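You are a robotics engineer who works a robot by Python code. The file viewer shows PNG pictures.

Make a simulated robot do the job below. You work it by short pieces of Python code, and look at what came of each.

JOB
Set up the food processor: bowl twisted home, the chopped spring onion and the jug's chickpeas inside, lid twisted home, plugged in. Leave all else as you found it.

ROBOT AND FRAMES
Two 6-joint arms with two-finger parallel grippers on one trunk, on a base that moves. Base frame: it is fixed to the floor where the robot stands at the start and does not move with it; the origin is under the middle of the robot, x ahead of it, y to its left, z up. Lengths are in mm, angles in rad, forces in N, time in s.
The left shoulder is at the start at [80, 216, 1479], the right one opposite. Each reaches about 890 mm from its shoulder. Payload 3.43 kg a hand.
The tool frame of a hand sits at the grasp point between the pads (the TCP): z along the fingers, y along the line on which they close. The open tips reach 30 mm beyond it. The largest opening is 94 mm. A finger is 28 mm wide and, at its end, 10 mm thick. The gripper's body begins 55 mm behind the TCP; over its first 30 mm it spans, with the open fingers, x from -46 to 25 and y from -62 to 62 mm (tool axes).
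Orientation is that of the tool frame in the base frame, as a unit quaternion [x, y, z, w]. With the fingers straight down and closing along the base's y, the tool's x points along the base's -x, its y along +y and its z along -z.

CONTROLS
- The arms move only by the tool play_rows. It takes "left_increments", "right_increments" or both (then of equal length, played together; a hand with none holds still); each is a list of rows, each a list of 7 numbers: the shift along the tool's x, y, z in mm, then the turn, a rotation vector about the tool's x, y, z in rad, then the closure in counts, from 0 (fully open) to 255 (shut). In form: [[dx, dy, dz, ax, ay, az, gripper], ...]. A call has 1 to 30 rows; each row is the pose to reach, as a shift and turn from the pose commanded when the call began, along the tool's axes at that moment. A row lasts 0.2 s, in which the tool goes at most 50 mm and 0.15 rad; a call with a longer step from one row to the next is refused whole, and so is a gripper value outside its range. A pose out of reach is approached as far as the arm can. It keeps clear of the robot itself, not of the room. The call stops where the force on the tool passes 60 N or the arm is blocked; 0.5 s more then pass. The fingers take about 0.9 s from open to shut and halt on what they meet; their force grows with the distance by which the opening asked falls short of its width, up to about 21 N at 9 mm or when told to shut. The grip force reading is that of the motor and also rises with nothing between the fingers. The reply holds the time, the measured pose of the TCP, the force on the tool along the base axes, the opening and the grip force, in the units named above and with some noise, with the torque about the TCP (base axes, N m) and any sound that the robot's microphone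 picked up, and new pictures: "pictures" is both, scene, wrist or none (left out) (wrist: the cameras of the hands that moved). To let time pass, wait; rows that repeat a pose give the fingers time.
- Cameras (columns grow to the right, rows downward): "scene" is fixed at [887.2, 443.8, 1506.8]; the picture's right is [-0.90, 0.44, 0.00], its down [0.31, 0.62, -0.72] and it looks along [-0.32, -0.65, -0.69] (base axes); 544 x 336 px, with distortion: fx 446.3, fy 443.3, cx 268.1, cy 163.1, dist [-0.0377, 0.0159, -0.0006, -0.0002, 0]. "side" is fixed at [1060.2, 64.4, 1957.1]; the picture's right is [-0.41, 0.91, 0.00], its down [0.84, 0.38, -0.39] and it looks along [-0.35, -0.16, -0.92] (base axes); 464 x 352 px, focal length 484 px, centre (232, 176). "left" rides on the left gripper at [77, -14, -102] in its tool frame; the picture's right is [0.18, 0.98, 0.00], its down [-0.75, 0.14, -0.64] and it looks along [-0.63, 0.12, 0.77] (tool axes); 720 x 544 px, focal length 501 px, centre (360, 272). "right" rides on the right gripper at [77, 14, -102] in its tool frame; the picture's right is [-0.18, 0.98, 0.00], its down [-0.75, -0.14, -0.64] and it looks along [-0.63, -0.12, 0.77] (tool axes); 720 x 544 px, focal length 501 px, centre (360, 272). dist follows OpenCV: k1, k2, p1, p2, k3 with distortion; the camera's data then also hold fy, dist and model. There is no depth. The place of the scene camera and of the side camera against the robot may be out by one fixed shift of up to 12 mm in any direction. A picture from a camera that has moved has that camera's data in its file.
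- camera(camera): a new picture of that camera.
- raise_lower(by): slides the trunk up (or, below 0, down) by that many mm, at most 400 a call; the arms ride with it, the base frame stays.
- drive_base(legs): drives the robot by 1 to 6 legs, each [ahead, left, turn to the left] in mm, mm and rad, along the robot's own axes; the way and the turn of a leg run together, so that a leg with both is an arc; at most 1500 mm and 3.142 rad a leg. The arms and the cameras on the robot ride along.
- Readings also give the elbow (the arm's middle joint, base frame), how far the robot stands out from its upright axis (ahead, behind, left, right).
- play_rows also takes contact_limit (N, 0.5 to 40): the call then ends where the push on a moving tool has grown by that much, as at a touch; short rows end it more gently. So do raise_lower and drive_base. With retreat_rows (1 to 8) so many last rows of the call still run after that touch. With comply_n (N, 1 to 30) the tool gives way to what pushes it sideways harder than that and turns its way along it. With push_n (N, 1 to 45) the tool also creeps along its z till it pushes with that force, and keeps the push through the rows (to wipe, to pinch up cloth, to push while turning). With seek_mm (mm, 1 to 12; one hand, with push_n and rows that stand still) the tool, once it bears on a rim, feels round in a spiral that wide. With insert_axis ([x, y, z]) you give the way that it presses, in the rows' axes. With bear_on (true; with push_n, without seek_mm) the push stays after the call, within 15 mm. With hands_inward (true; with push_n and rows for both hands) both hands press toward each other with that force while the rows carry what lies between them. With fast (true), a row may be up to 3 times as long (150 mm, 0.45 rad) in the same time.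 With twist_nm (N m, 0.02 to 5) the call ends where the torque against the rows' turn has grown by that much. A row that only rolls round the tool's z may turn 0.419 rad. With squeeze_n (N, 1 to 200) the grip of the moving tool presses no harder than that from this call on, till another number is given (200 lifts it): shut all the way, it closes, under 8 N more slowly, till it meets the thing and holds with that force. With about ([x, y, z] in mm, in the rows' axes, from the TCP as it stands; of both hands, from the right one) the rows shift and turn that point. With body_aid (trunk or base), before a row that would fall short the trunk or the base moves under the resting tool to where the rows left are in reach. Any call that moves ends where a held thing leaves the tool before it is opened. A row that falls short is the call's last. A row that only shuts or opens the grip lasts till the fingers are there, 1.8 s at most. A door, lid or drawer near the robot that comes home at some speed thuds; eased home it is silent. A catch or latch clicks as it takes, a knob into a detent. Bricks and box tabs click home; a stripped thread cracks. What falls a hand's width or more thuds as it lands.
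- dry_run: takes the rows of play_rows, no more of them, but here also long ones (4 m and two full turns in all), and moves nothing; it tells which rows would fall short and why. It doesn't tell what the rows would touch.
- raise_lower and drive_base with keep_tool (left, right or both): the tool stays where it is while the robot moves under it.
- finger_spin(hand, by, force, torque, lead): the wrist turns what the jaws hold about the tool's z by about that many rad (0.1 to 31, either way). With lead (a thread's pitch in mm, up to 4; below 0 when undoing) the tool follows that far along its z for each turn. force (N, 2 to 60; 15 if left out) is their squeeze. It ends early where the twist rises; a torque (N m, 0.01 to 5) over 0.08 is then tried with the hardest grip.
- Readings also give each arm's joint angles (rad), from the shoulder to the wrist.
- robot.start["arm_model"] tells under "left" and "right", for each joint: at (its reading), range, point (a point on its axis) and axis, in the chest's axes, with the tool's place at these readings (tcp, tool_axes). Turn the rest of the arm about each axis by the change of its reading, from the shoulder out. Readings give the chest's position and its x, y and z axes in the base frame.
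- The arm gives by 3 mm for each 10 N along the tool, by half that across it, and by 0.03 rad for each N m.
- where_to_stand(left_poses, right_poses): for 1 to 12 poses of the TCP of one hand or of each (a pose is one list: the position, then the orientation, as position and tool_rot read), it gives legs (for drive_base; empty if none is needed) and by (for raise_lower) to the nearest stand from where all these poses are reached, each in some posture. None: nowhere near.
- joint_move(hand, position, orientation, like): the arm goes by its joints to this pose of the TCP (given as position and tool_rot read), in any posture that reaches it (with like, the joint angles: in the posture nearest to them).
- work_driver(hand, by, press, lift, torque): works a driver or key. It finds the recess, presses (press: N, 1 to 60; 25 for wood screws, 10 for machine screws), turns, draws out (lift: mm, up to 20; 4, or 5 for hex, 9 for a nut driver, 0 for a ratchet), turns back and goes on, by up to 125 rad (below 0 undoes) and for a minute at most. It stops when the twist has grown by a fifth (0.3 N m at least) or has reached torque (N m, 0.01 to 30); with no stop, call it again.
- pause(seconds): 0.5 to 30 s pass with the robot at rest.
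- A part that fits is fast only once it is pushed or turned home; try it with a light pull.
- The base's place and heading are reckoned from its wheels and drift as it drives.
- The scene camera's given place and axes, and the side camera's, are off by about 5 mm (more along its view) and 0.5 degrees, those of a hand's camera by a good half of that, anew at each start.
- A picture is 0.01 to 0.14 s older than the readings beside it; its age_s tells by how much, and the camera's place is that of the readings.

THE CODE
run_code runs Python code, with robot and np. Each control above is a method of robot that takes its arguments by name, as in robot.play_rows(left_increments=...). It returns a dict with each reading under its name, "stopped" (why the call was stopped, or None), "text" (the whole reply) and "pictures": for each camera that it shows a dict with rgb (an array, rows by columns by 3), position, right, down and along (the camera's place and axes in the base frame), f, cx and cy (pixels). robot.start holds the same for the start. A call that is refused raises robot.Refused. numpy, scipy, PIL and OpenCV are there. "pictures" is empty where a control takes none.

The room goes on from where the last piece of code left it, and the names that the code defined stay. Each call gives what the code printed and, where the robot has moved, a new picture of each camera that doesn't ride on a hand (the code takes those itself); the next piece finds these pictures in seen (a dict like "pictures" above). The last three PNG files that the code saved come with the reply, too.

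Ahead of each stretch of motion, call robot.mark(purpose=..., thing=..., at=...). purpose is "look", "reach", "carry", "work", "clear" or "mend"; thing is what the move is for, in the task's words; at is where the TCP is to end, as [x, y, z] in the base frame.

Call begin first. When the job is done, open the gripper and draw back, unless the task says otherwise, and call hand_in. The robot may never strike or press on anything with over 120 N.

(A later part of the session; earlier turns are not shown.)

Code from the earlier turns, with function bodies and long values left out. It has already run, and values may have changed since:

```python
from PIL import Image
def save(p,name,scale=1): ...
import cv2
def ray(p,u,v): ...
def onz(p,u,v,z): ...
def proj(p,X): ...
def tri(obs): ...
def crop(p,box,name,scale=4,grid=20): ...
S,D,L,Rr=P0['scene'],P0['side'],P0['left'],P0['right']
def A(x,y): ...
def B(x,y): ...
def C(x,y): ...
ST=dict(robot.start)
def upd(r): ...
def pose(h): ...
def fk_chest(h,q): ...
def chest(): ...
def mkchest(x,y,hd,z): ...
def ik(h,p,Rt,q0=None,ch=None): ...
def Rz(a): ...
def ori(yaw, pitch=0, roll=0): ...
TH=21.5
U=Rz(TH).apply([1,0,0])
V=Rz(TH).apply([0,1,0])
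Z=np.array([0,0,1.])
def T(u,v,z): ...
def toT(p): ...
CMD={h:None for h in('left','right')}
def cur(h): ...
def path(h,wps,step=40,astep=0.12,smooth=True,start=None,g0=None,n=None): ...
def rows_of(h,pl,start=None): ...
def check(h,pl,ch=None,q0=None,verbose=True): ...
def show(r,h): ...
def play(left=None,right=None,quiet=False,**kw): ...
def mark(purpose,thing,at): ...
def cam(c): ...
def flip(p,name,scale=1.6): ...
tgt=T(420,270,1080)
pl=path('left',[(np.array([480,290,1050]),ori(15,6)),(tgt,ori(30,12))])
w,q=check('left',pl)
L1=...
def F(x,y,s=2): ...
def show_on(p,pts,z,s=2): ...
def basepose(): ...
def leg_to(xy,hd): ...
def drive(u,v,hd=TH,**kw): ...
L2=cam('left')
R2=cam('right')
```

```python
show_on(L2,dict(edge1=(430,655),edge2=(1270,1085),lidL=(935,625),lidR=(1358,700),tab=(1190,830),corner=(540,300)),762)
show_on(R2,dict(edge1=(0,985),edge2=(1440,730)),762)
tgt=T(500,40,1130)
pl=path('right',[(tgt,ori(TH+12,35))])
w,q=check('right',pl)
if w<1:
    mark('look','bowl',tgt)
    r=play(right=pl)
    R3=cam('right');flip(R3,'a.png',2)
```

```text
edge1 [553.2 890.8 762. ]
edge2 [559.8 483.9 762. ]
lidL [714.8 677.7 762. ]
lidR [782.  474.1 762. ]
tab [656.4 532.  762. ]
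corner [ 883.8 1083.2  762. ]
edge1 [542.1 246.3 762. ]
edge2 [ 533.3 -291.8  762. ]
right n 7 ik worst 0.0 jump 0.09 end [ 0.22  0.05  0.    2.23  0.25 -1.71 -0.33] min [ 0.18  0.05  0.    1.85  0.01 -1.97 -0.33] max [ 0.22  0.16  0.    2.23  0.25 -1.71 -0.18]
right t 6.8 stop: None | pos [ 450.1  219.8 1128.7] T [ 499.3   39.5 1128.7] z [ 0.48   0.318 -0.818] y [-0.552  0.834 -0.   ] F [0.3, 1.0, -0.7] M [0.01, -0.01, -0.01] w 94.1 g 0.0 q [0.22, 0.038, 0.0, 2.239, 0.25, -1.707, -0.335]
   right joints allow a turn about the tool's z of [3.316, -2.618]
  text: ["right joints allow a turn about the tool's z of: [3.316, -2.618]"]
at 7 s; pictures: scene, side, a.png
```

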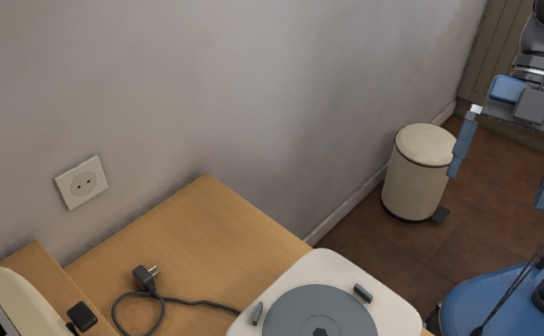

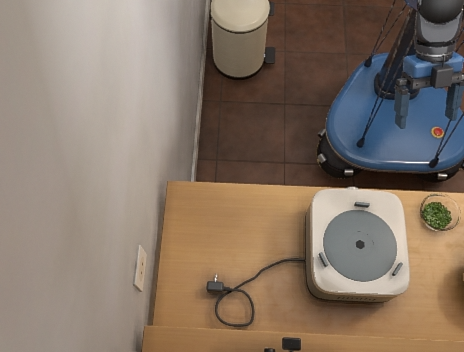

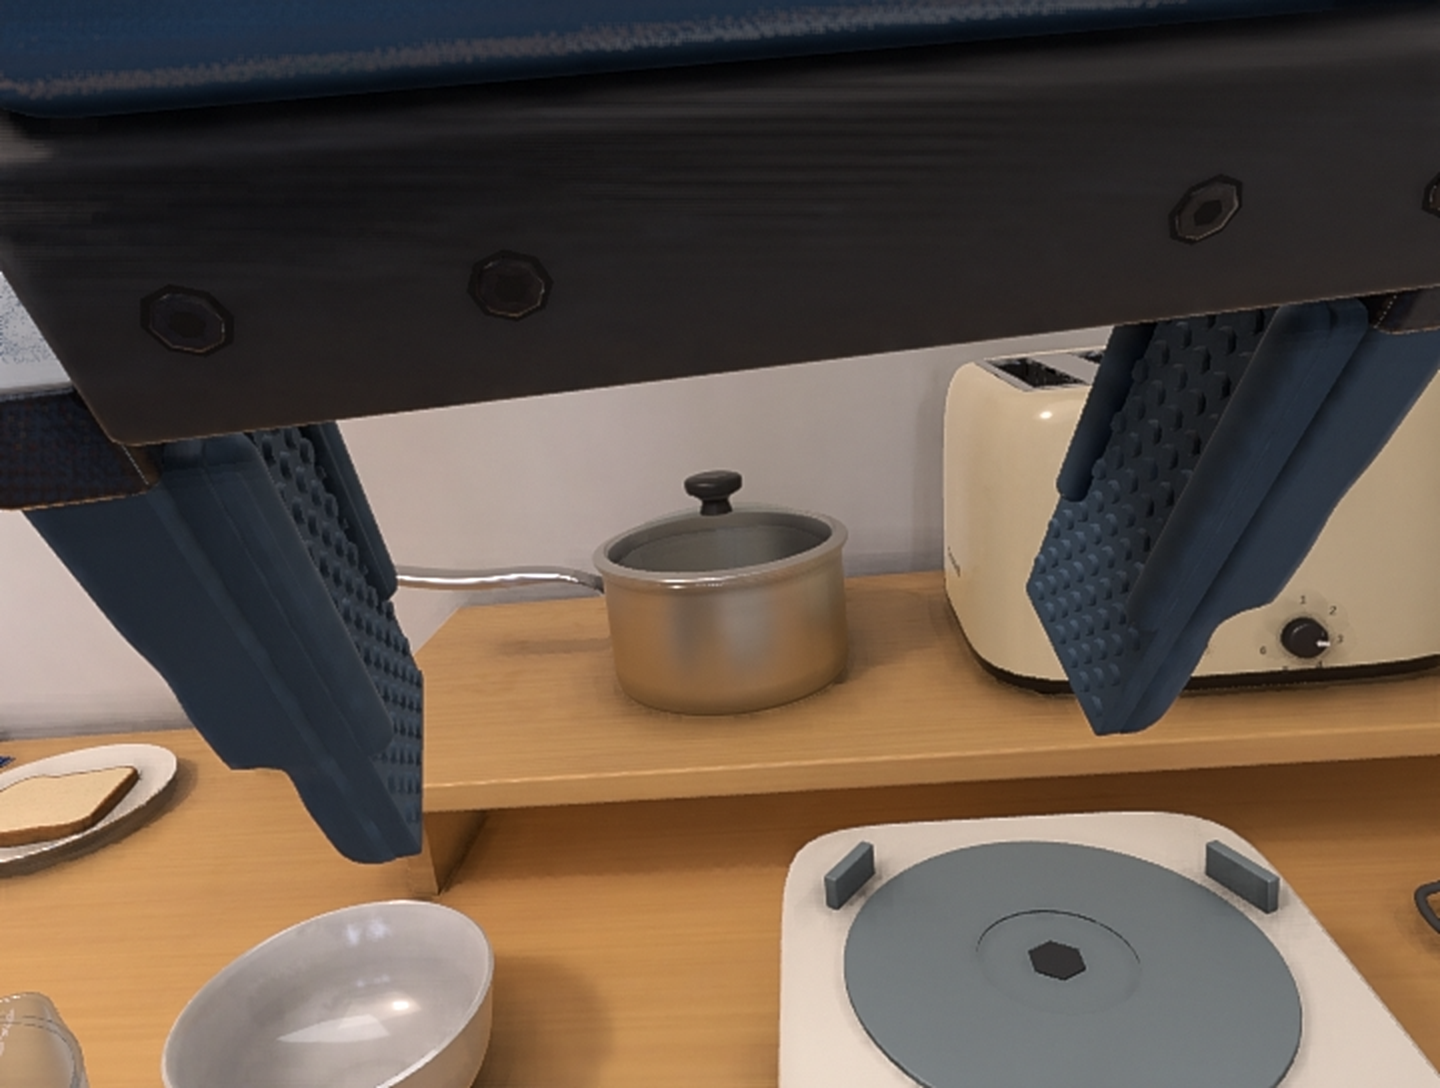

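```python
tgt=T(320,760,1160)
pl=path('left',[(tgt,ori(TH+62,38))])
w,q=check('left',pl)
if w<1:
    mark('look','bowl',tgt)
    r=play(left=pl)
    L3=cam('left');flip(L3,'a.png',2)
```

```text
left n 9 ik worst 0.0 jump 0.06 end [ 0.64 -0.17  0.    2.55 -0.28 -1.77  0.32] min [ 0.37 -0.17  0.    2.21 -0.28 -2.    0.02] max [ 0.64 -0.03  0.    2.55 -0.02 -1.77  0.32]
left t 8.9 stop: None | pos [  17.1  823.5 1160.2] T [ 317.7  759.9 1160.2] z [ 0.073  0.608 -0.79 ] y [-0.993  0.115 -0.004] F [0.4, 0.3, 0.1] M [0.0, 0.04, 0.0] w 93.8 g 0.2 q [0.646, -0.173, 0.0, 2.559, -0.271, -1.766, 0.311]
   left joints allow a turn about the tool's z of [3.316, -2.618]
  text: ["left joints allow a turn about the tool's z of: [3.316, -2.618]"]
at 9 s; pictures: scene, side, a.png
```

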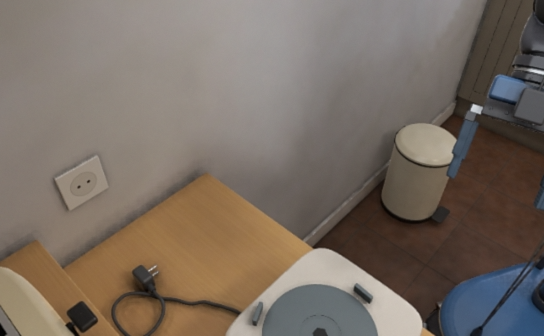

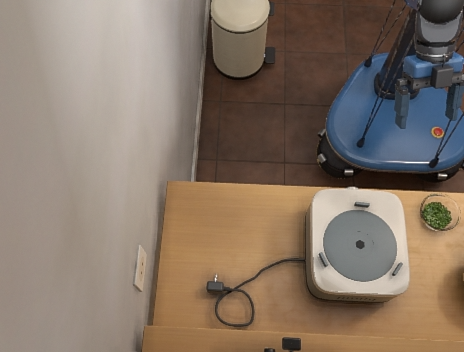

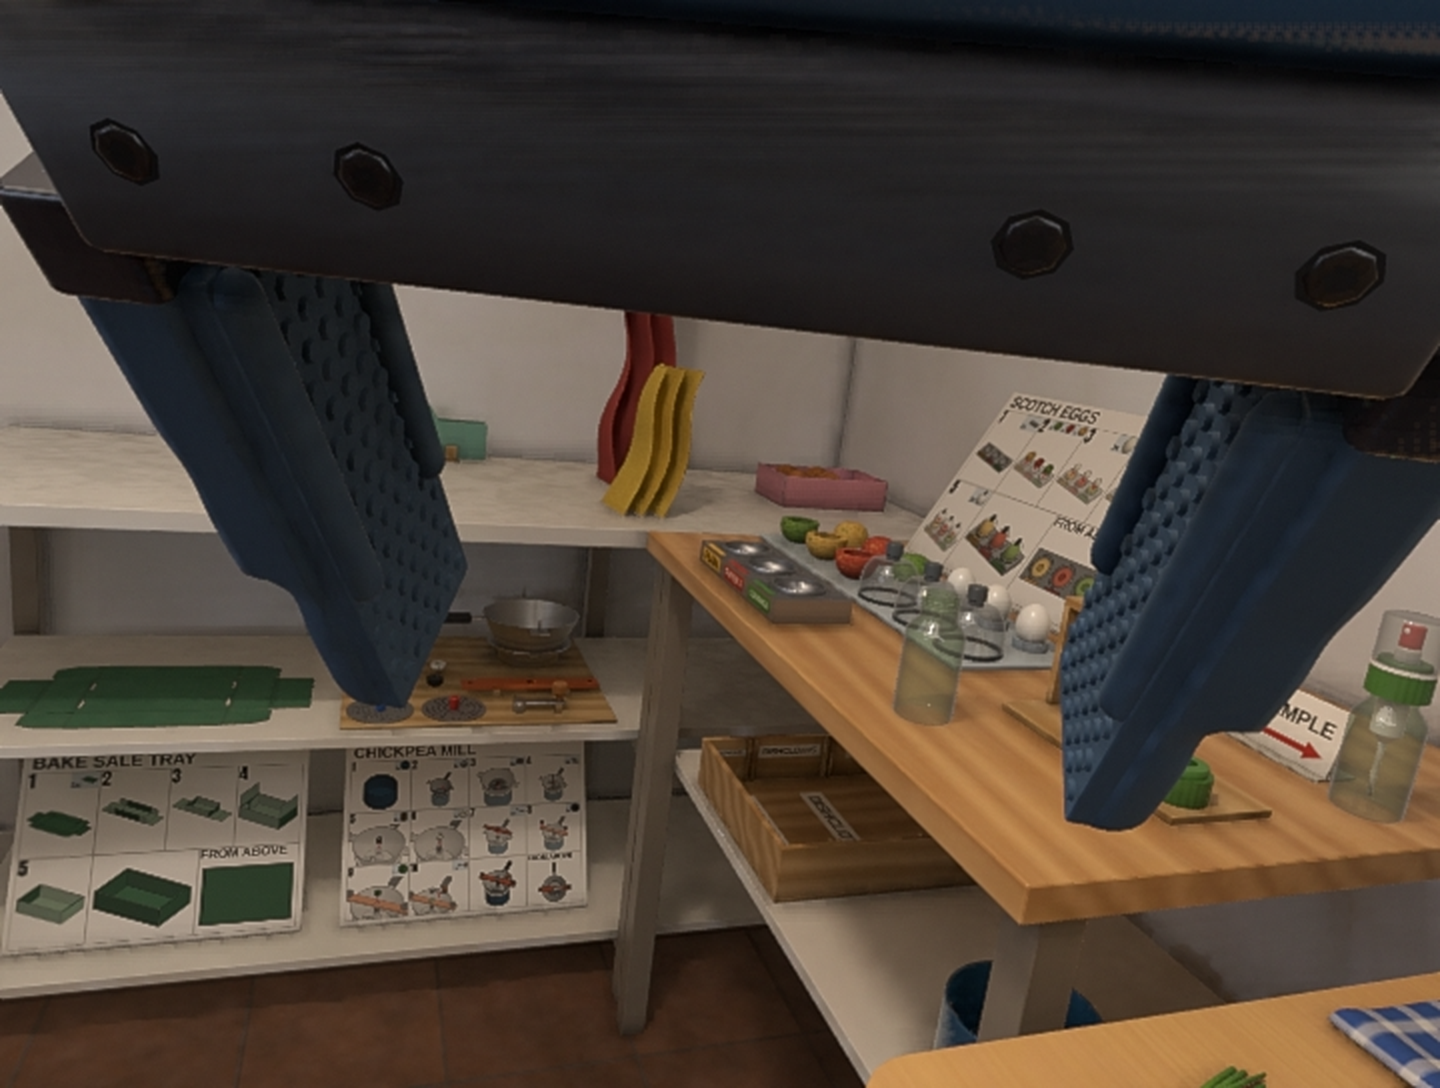

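```python
def handmask(p,h):
    m=np.ones((544,720),np.uint8)
    if h=='left':
        polys=[[(0,0),(1440,0),(1440,520),(1260,735),(1130,835),(1060,825),(1055,650),(1165,378),(395,287),(470,570),(405,712),(340,700),(240,580),(80,300),(0,230)]]
    else:
        polys=[[(0,0),(1440,0),(1440,380),(1280,605),(1150,738),(1095,738),(1025,590),(1110,328),(340,425),(428,670),(425,860),(340,865),(225,770),(30,515),(0,515)]]
    for pg in polys: cv2.fillPoly(m,[np.array([F(*q) for q in pg]).round().astype(np.int32)],0)
    return m
def mosaic(views,z,ur,vr,res=1.5):
    us=np.arange(ur[1],ur[0],-res);vs=np.arange(vr[1],vr[0],-res)
    UU,VV=np.meshgrid(us,vs,indexing='ij')
    X=UU[...,None]*U+VV[...,None]*V+z*Z
    out=np.zeros(UU.shape+(3,),np.uint8)
    for p,h in views:
        Xf=X.reshape(-1,3);uv=proj(p,Xf).astype(np.float32);front=((Xf-p['position'])@p['along'])>0
        uv[~front]=-10
        mx=uv[:,0].reshape(UU.shape);my=uv[:,1].reshape(UU.shape)
        m=handmask(p,h) if h else np.ones(p['rgb'].shape[:2],np.uint8)
        im=cv2.remap(p['rgb'],mx,my,cv2.INTER_CUBIC);mm=cv2.remap(m,mx,my,cv2.INTER_NEAREST)
        out[mm>0]=im[mm>0]
    return out
Image.fromarray(mosaic([(L3,'left'),(R3,'right'),(D,None),(R2,'right'),(L2,'left'),(L1,'left')],762,(400,1500),(-650,1300),1.3)).save('a.png')
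crop(L3,(0,0,720,400),'b.png',2)
im=Image.fromarray(L1['rgb']).rotate(180).crop((0,120,300,520)).resize((1050,1400),Image.BICUBIC);im.save('b.png')
```

```text
at 9 s; pictures: a.png, b.png
```

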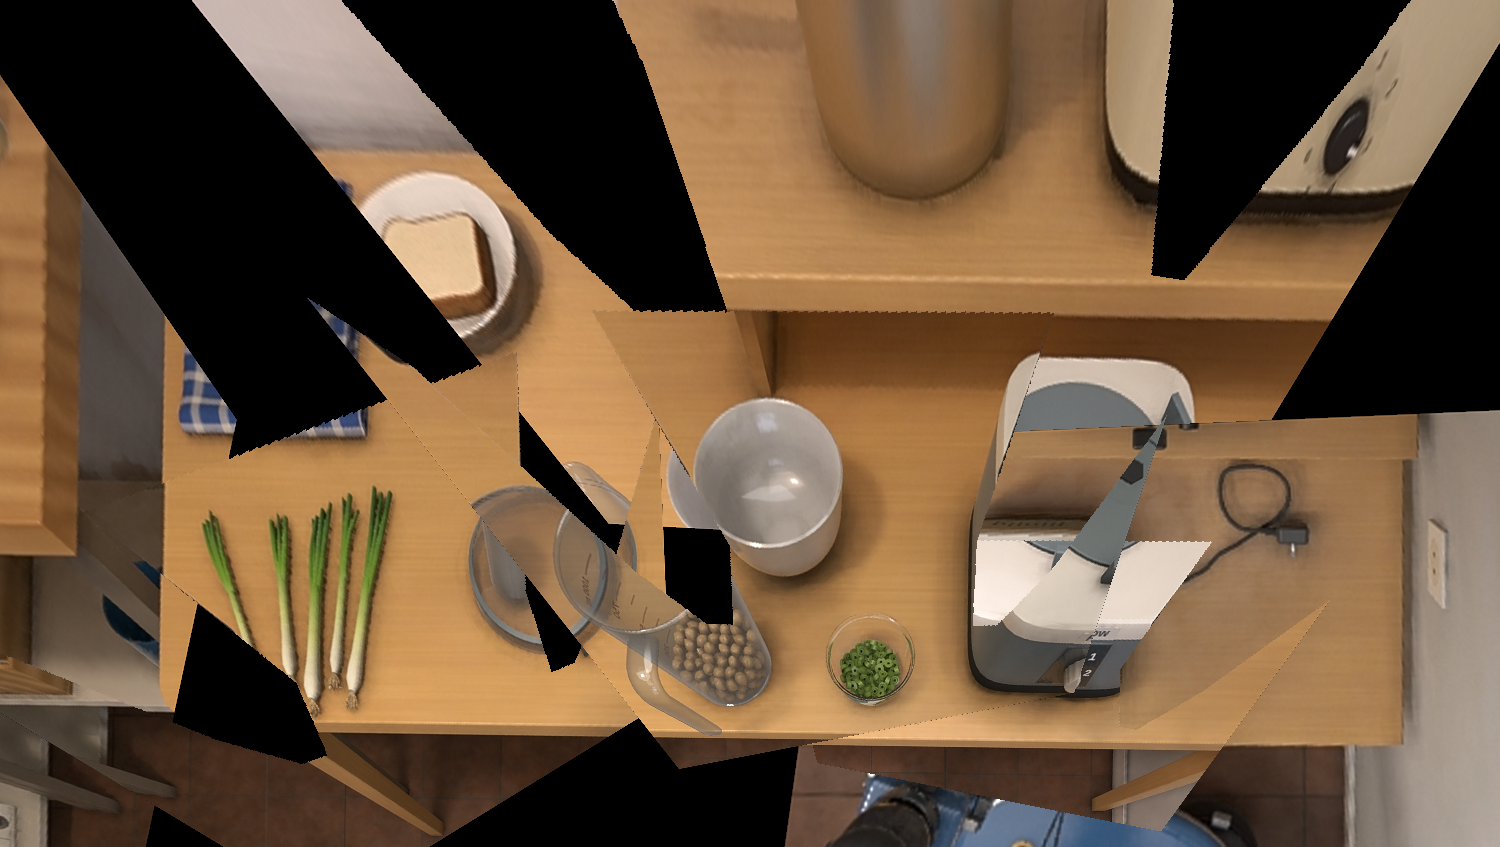

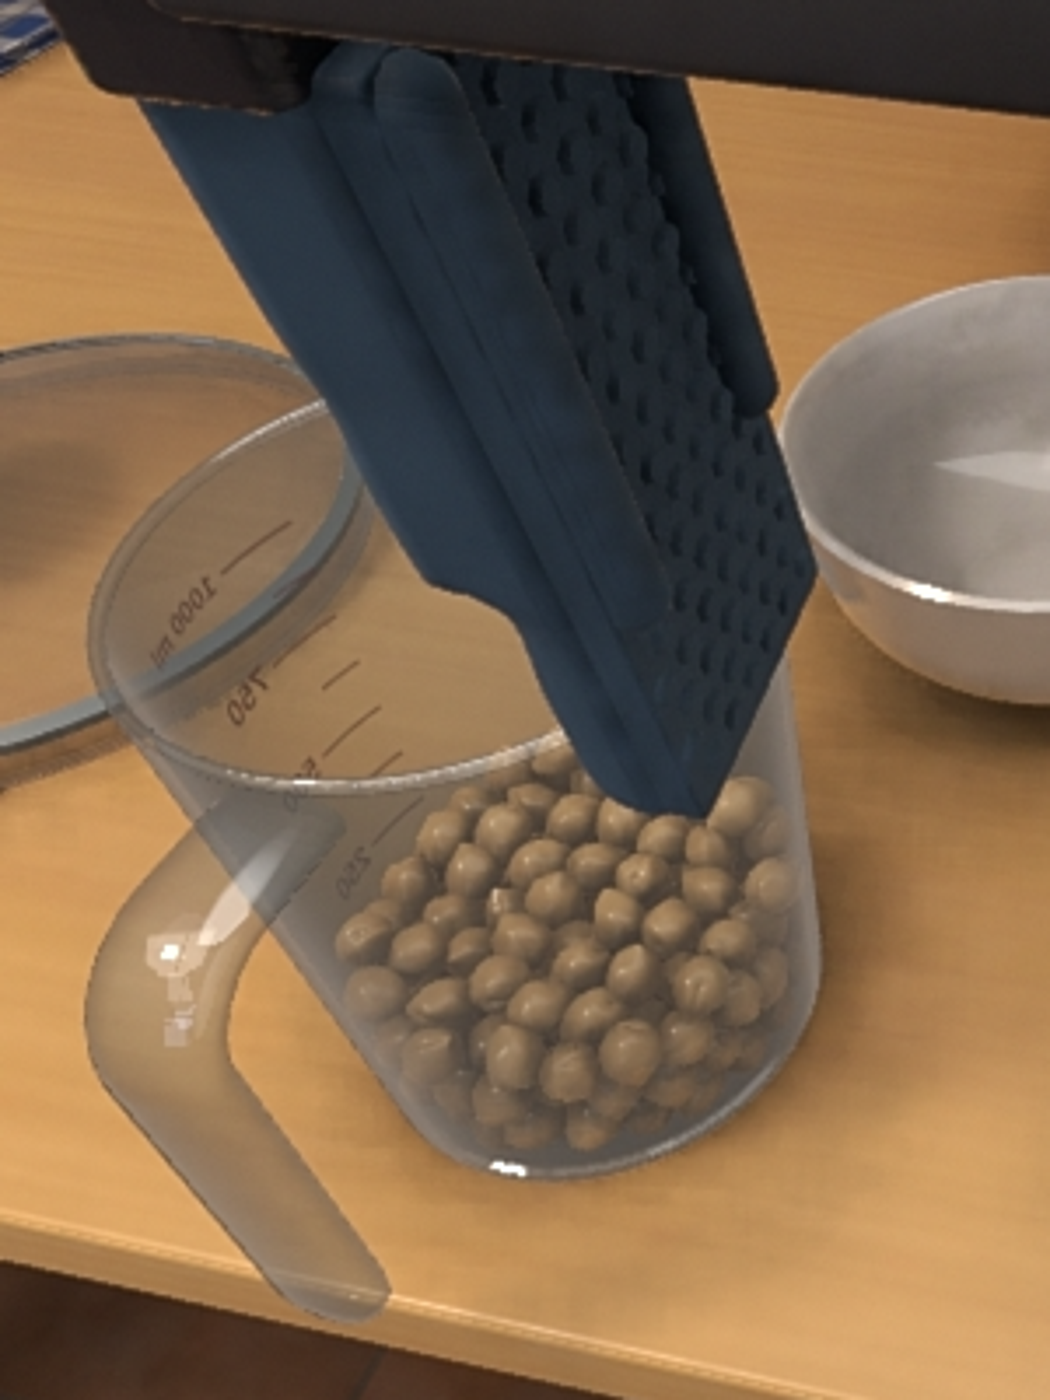

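```python
from PIL import ImageDraw
def circ(c,r,z,n=48): 
    a=np.linspace(0,2*np.pi,n);return np.c_[c[0]+r*np.cos(a),c[1]+r*np.sin(a),np.full(n,z)]
def overlay(p,curves,name,s=2,box=None,flipit=True):
    im=Image.fromarray(p['rgb']);W,H=im.size
    if flipit: im=im.rotate(180)
    if box is None: box=(0,0,W,H)
    im=im.crop(box);im=im.resize((int(im.width*s),int(im.height*s)),Image.BICUBIC);d=ImageDraw.Draw(im)
    cols=[(255,0,0),(0,255,0),(0,128,255),(255,255,0),(255,0,255),(0,255,255)]
    for i,cv in enumerate(curves):
        uv=proj(p,np.array(cv))
        xy=(np.array([W,H])-0.5-uv) if flipit else uv+0.5
        xy=(xy-np.array(box[:2]))*s
        if len(xy)==1: x,y=xy[0];d.line([x-6,y,x+6,y],fill=cols[i%6]);d.line([x,y-6,x,y+6],fill=cols[i%6])
        else: d.line([tuple(q) for q in xy],fill=cols[i%6])
    im.save(name)
c=T(1180,450,0)
overlay(R3,[circ(c,80,762),circ(c,100,900)],'a.png')
overlay(L1,[circ(c,80,762),circ(c,100,900)],'b.png',1.2)
```

```text
at 9 s; pictures: a.png, b.png
```

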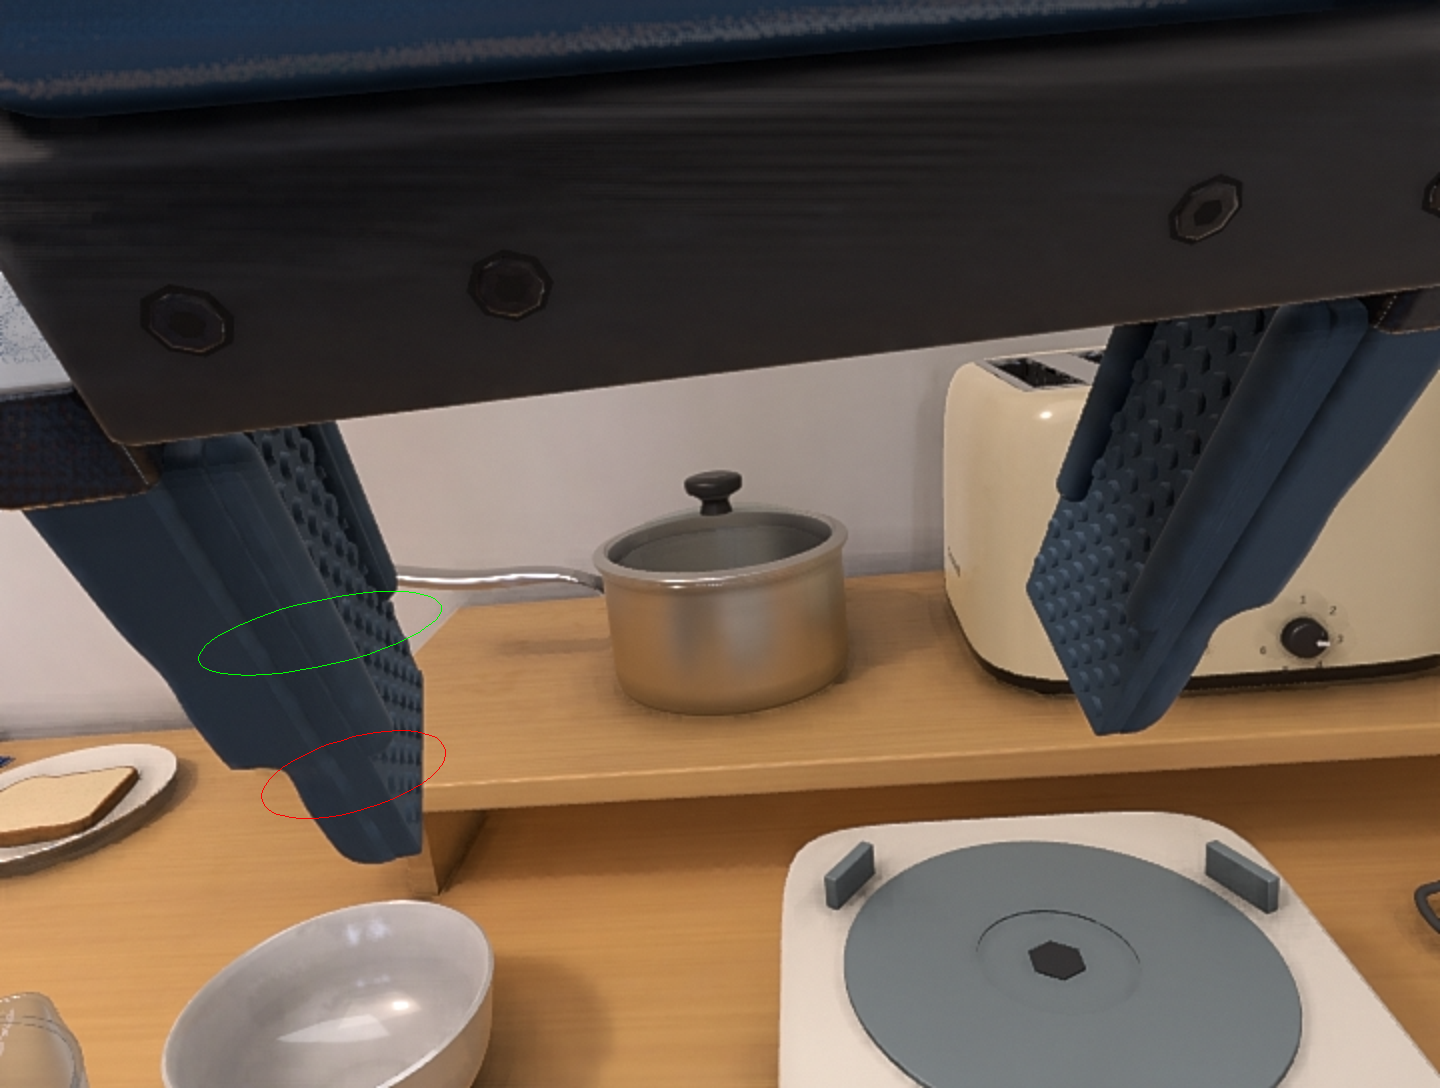

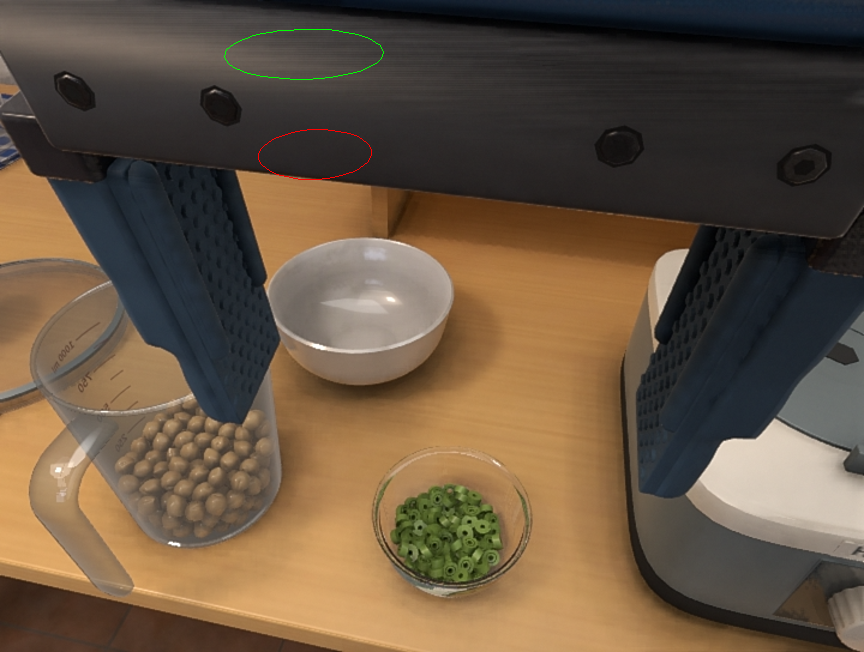

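```python
tgt=T(80,880,1200)
pl=path('left',[(T(210,850,1185),ori(TH+92,42)),(tgt,ori(TH+122,45))])
w,q=check('left',pl)
if w<1:
    mark('look','bowl',tgt)
    r=play(left=pl)
    L4=cam('left');flip(L4,'a.png',2)
```

```text
left n 11 ik worst 0.7 jump 0.07 end [ 1.27 -0.03  0.    2.51 -0.6  -1.86  0.51] min [ 0.66 -0.17  0.    2.51 -0.6  -1.86  0.32] max [ 1.27 -0.03  0.    2.57 -0.3  -1.77  0.51]
left t 9.6 stop: None | pos [-6.000e-01  8.317e+02  1.162e+03] T [ 304.3  774.  1162. ] z [ 0.028  0.623 -0.782] y [-0.999  0.043 -0.002] F [0.4, 0.7, -0.3] M [0.01, 0.02, 0.02] w 93.8 g 0.1 q [0.691, -0.173, 0.0, 2.56, -0.295, -1.763, 0.326]
   left hand out of reach, approached as far as the arm can row 2 (row 2: joint 3 at its end (1 is at the shoulder); short by 18.0 mm and 0.07 rad)
   left joints allow a turn about the tool's z of [3.316, -2.618]
  text: ['left hand out of reach, approached as far as the arm can: row 2 (row 2: joint 3 at its end (1 is at the shoulder); short by 18.0 mm and 0.07 rad)', "left joints allow a turn about the tool's z of: [3.316, -2.618]"]
at 10 s; pictures: scene, side, a.png
```

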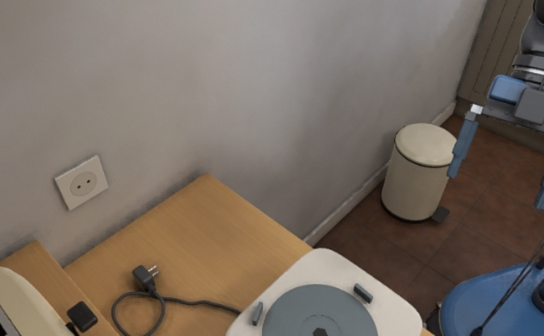

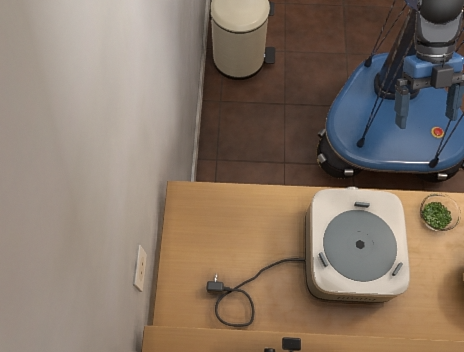

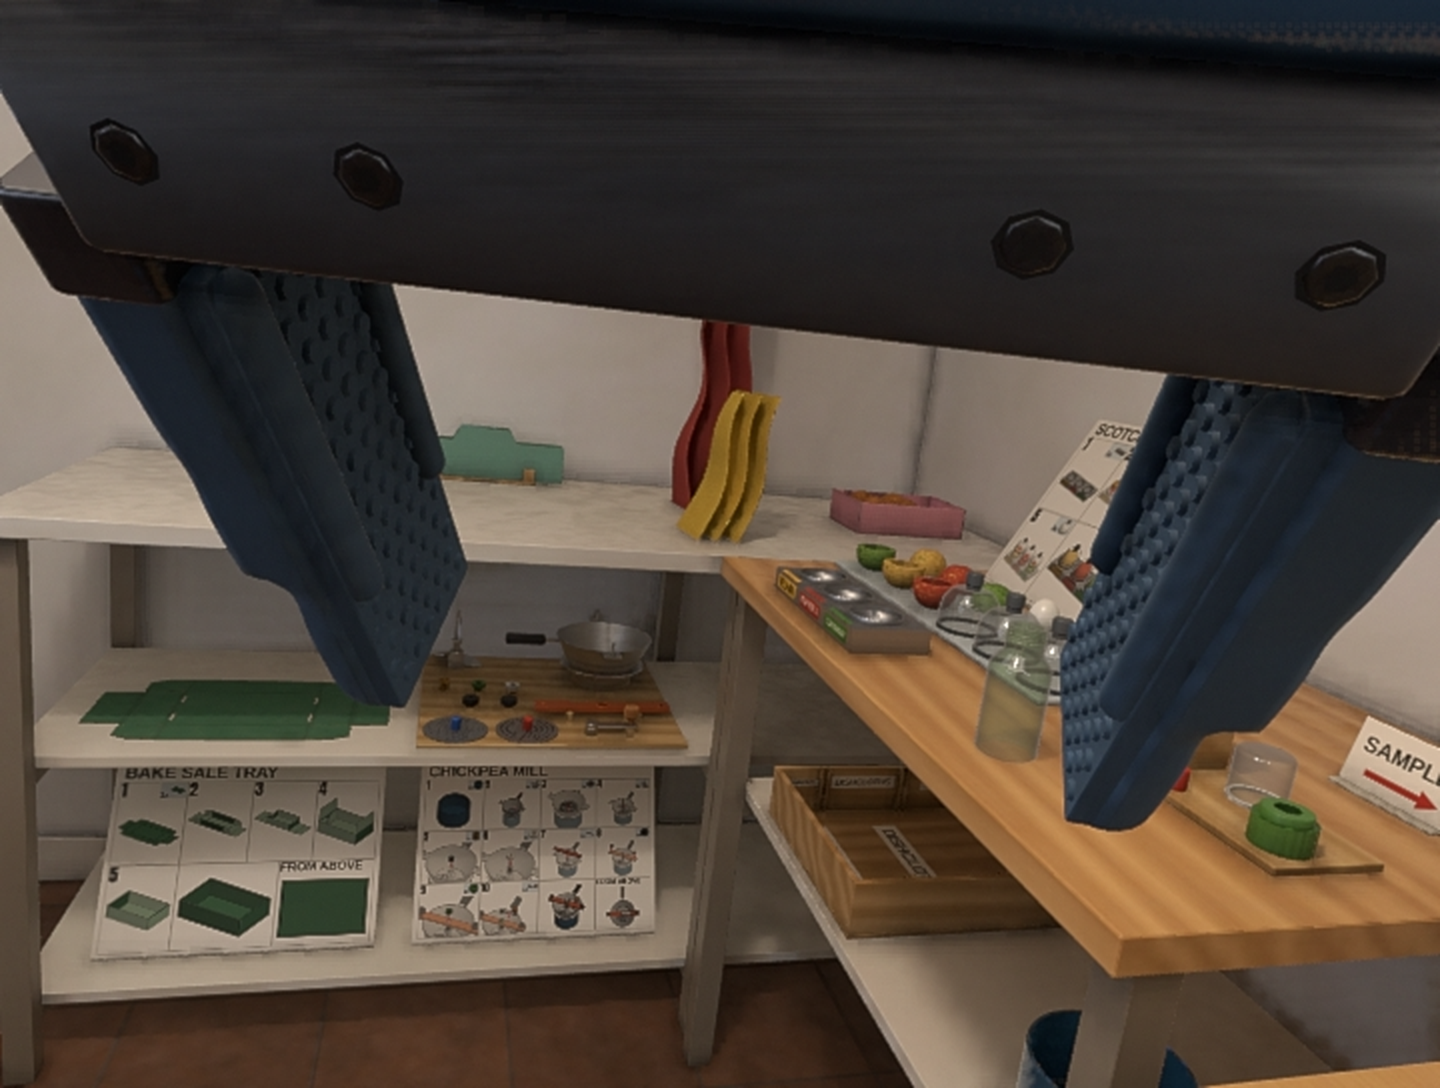

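```python
def dry(left=None,right=None):
    pls={h:pl for h,pl in(('left',left),('right',right)) if pl}
    n=max(len(pl) for pl in pls.values())
    for h in pls:
        pl=list(pls[h])+[pls[h][-1]]*(n-len(pls[h]))
        if n>30: pl=[pl[i] for i in np.linspace(0,n-1,30).round().astype(int)]
        pls[h]=pl
    r=robot.dry_run(**{h+'_increments':rows_of(h,pl) for h,pl in pls.items()})
    print('DRY:',r['text']);return r
tgt=T(40,940,1180)
pl=path('left',[(T(230,890,1170),ori(TH+90,42)),(tgt,ori(TH+125,45))])
w,q=check('left',pl)
r=dry(left=pl);print({k:v for k,v in r.items() if k!='pictures'})
```

```text
left n 11 ik worst 0.0 jump 0.09 end [ 1.44  0.06  0.    2.32 -0.51 -1.73  0.49] min [ 0.73 -0.16  0.    2.32 -0.51 -1.76  0.33] max [ 1.44  0.06  0.    2.55 -0.3  -1.73  0.49]
DRY: every row is in reach
{'stopped': None, 'text': 'every row is in reach', 'every row is in reach': ''}
at 10 s; pictures: scene, side
```

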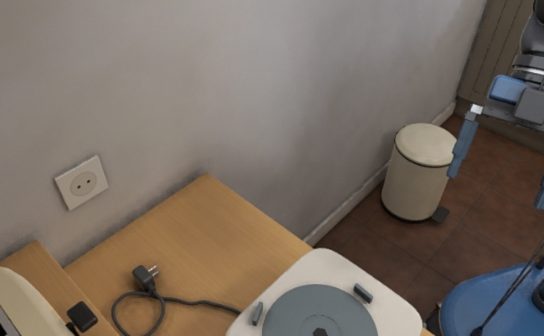

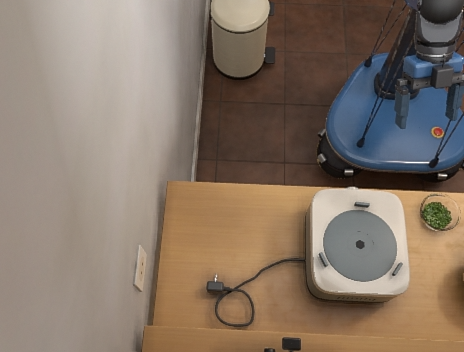

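```python
mark('look','bowl',tgt)
r=play(left=pl)
L5=cam('left');flip(L5,'a.png',2)
```

```text
left t 12.2 stop: None | pos [-310.1  889.1 1180.5] T [  37.3  940.9 1180.5] z [-0.587  0.387 -0.711] y [-0.551 -0.835  0.   ] F [0.2, -0.1, 0.1] M [0.03, 0.0, 0.01] w 93.8 g 0.0 q [1.452, 0.065, 0.0, 2.323, -0.504, -1.737, 0.49]
   left joints allow a turn about the tool's z of [3.491, -2.443]
  text: ["left joints allow a turn about the tool's z of: [3.491, -2.443]"]
at 12 s; pictures: scene, side, a.png
```

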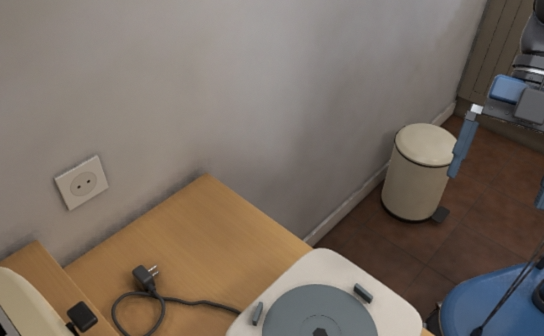

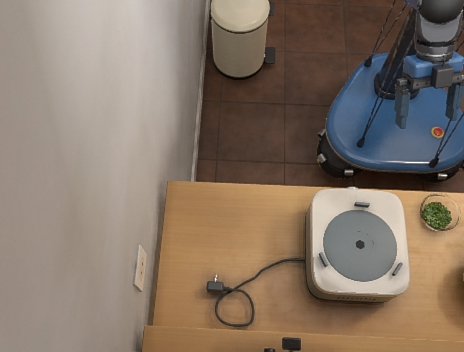

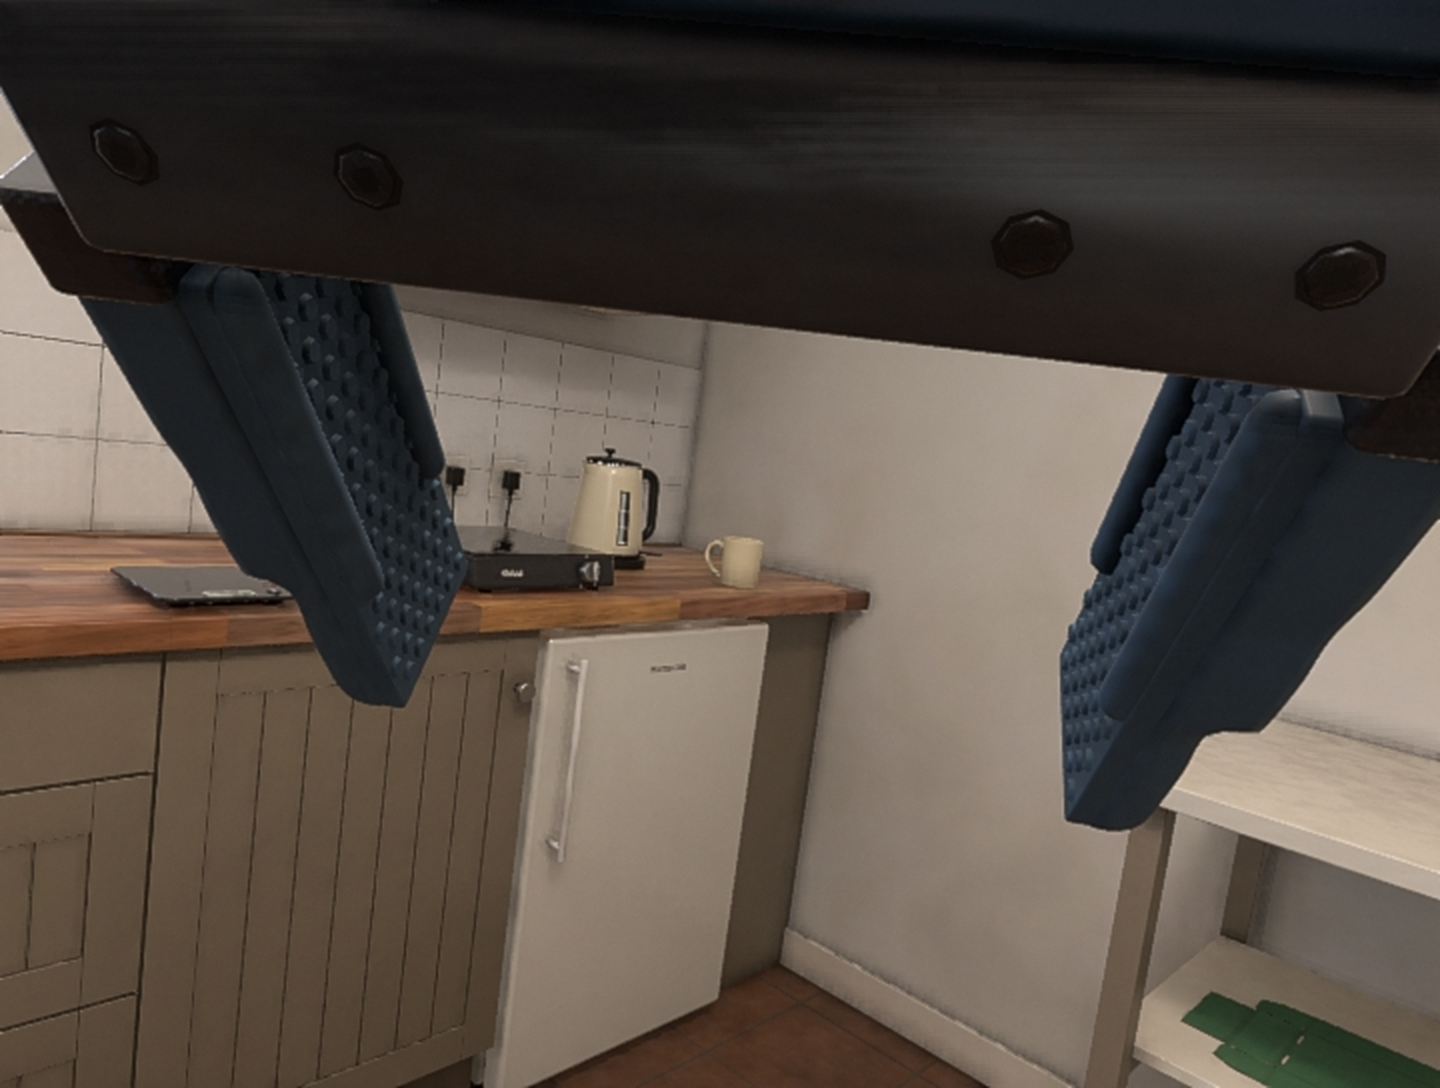

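```python
for n,q in dict(corner=(782,965),fridge1=(718,1000),fridge2=(500,1088)).items(): print(n,toT(onz(L5,*F(*q),0)))
tgt=T(-130,880,1180)
pl=path('left',[(tgt,ori(TH+188,45))])
w,q=check('left',pl)
r=dry(left=pl)
if 'every row' in r['text']:
    mark('look','bowl',tgt)
    r=play(left=pl)
    L6=cam('left');flip(L6,'a.png',2)
```

```text
corner [-1173.   2695.8     0. ]
fridge1 [-1161.6  2460.2     0. ]
fridge2 [-1200.3  1920.9     0. ]
left n 11 ik worst 7.6 jump 0.06 end [ 1.76  0.23  0.    2.07 -0.92 -2.01  0.99] min [ 1.45  0.06  0.    2.07 -0.92 -2.01  0.52] max [ 1.76  0.23  0.    2.32 -0.54 -1.74  0.99]
DRY: left hand would fall short: row 10, 11 (row 10: joint 5 at its end (1 is at the shoulder); short by 7.0 mm and 0.052 rad; no clear posture reaches the last pose from here; it does with the base 0.0 mm ahead and -100.0 to the left; it does with the tool turned by [0.157, 0.087, -0.192] rad about the base axes; with body_aid the robot looks for a place from which the rows are in reach)
at 12 s; pictures: scene, side
```

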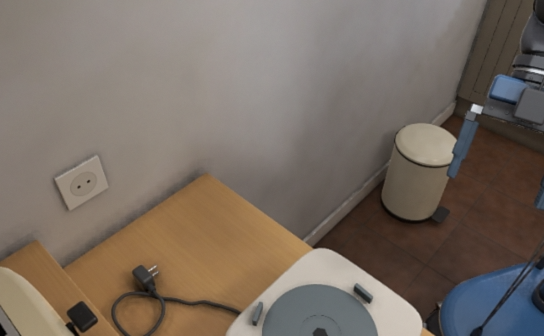

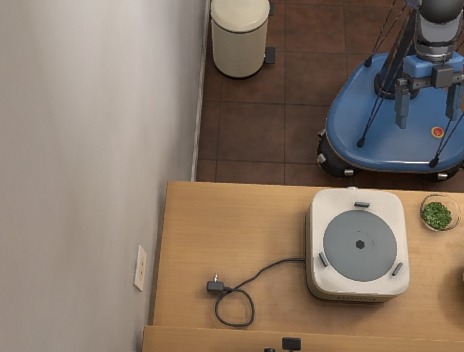

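```python
tgt=T(-130,990,1170)
pl=path('left',[(tgt,ori(TH+186,45))])
w,q=check('left',pl)
r=dry(left=pl)
if 'every row' in r['text']:
    mark('look','bowl',tgt)
    r=play(left=pl)
    L6=cam('left');flip(L6,'a.png',2)
```

```text
left n 11 ik worst 0.0 jump 0.09 end [ 1.72  0.49  0.    1.65 -0.86 -1.94  1.13] min [ 1.45  0.07  0.    1.65 -0.86 -1.94  0.52] max [ 1.72  0.49  0.    2.3  -0.53 -1.74  1.13]
DRY: every row is in reach
left t 14.9 stop: None | pos [-483.5  871.1 1170.4] T [-130.6  987.7 1170.4] z [-0.628 -0.334 -0.703] y [ 0.466 -0.885  0.003] F [-0.4, 0.9, -0.3] M [0.0, 0.03, -0.04] w 93.8 g 0.1 q [1.721, 0.48, 0.0, 1.658, -0.866, -1.939, 1.127]
   left joints allow a turn about the tool's z of [4.014, -1.745]
  text: ["left joints allow a turn about the tool's z of: [4.014, -1.745]"]
at 15 s; pictures: scene, side, a.png
```

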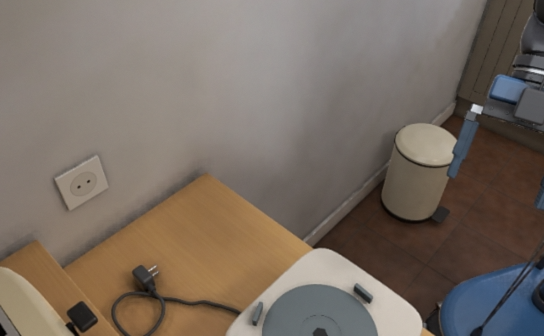

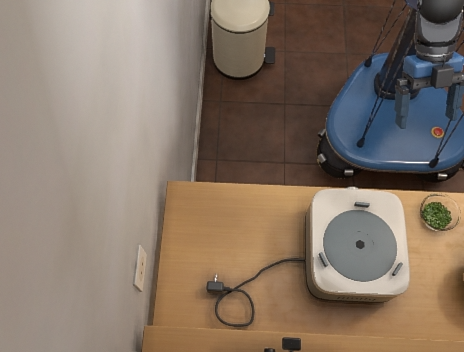

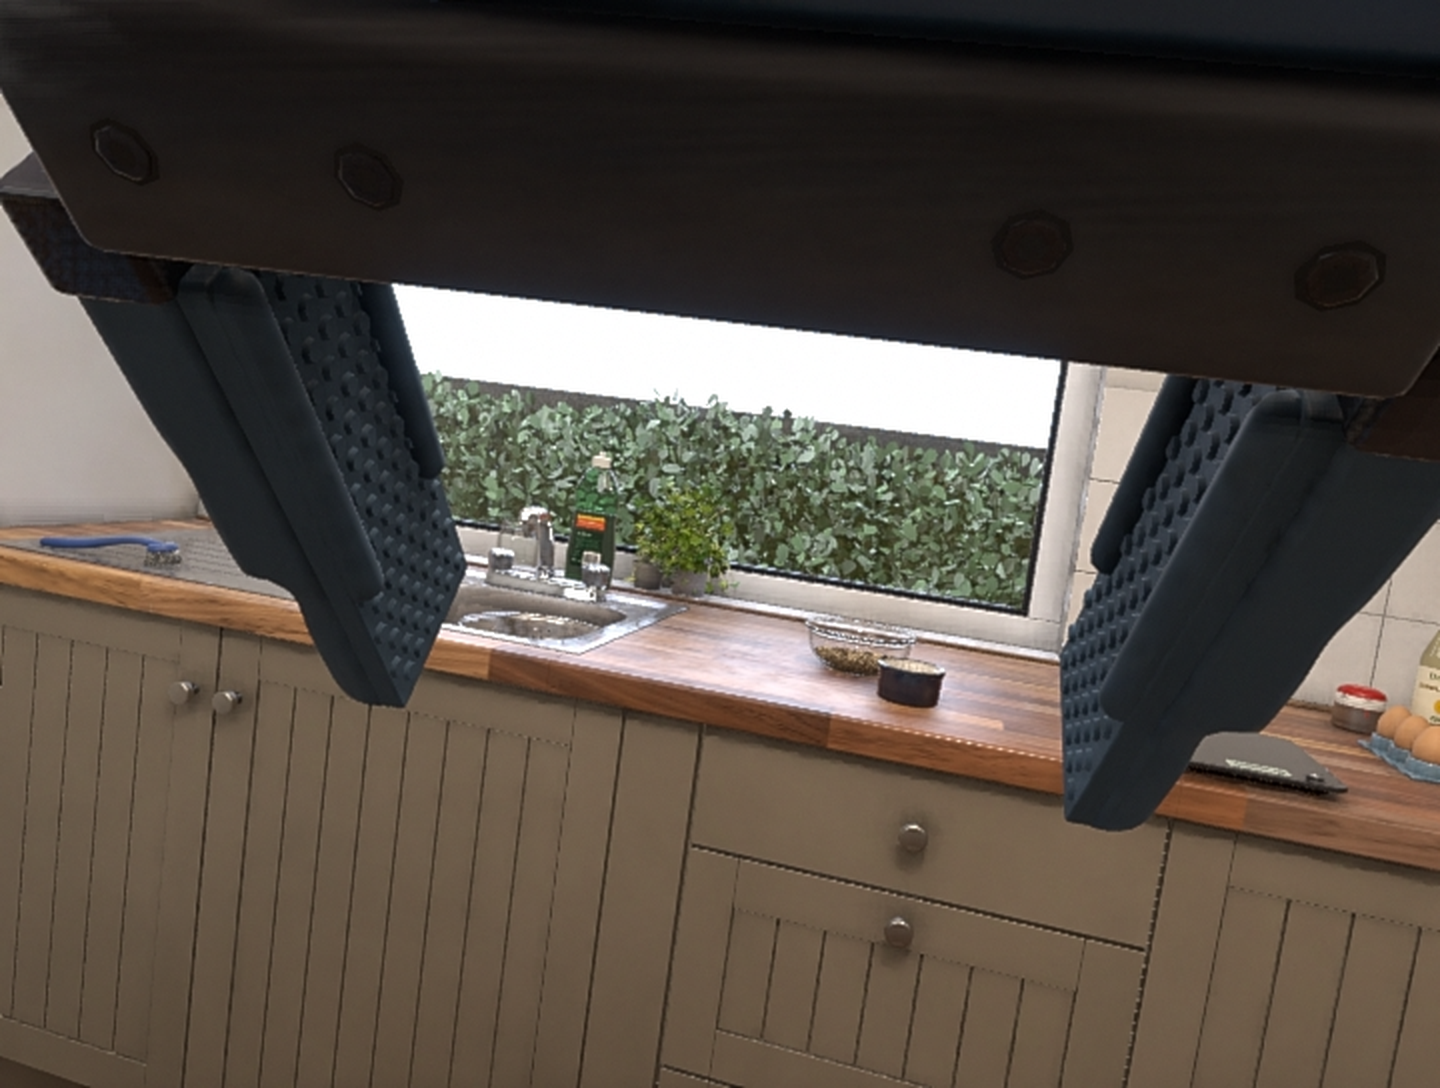

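```python
Image.fromarray(mosaic([(D,None),(S,None),(R3,'right')],878,(700,1500),(-650,500),1.0)).save('a.png')
c=T(1080,-430,0)
overlay(S,[circ(c,80,878),circ(c,90,1000)],'b.png',2,flipit=False)
im=Image.fromarray(L2['rgb']).rotate(180).crop((440,200,720,440)).resize((1400,1200),Image.BICUBIC);im.save('c.png')
```

```text
at 15 s; pictures: a.png, b.png, c.png
```

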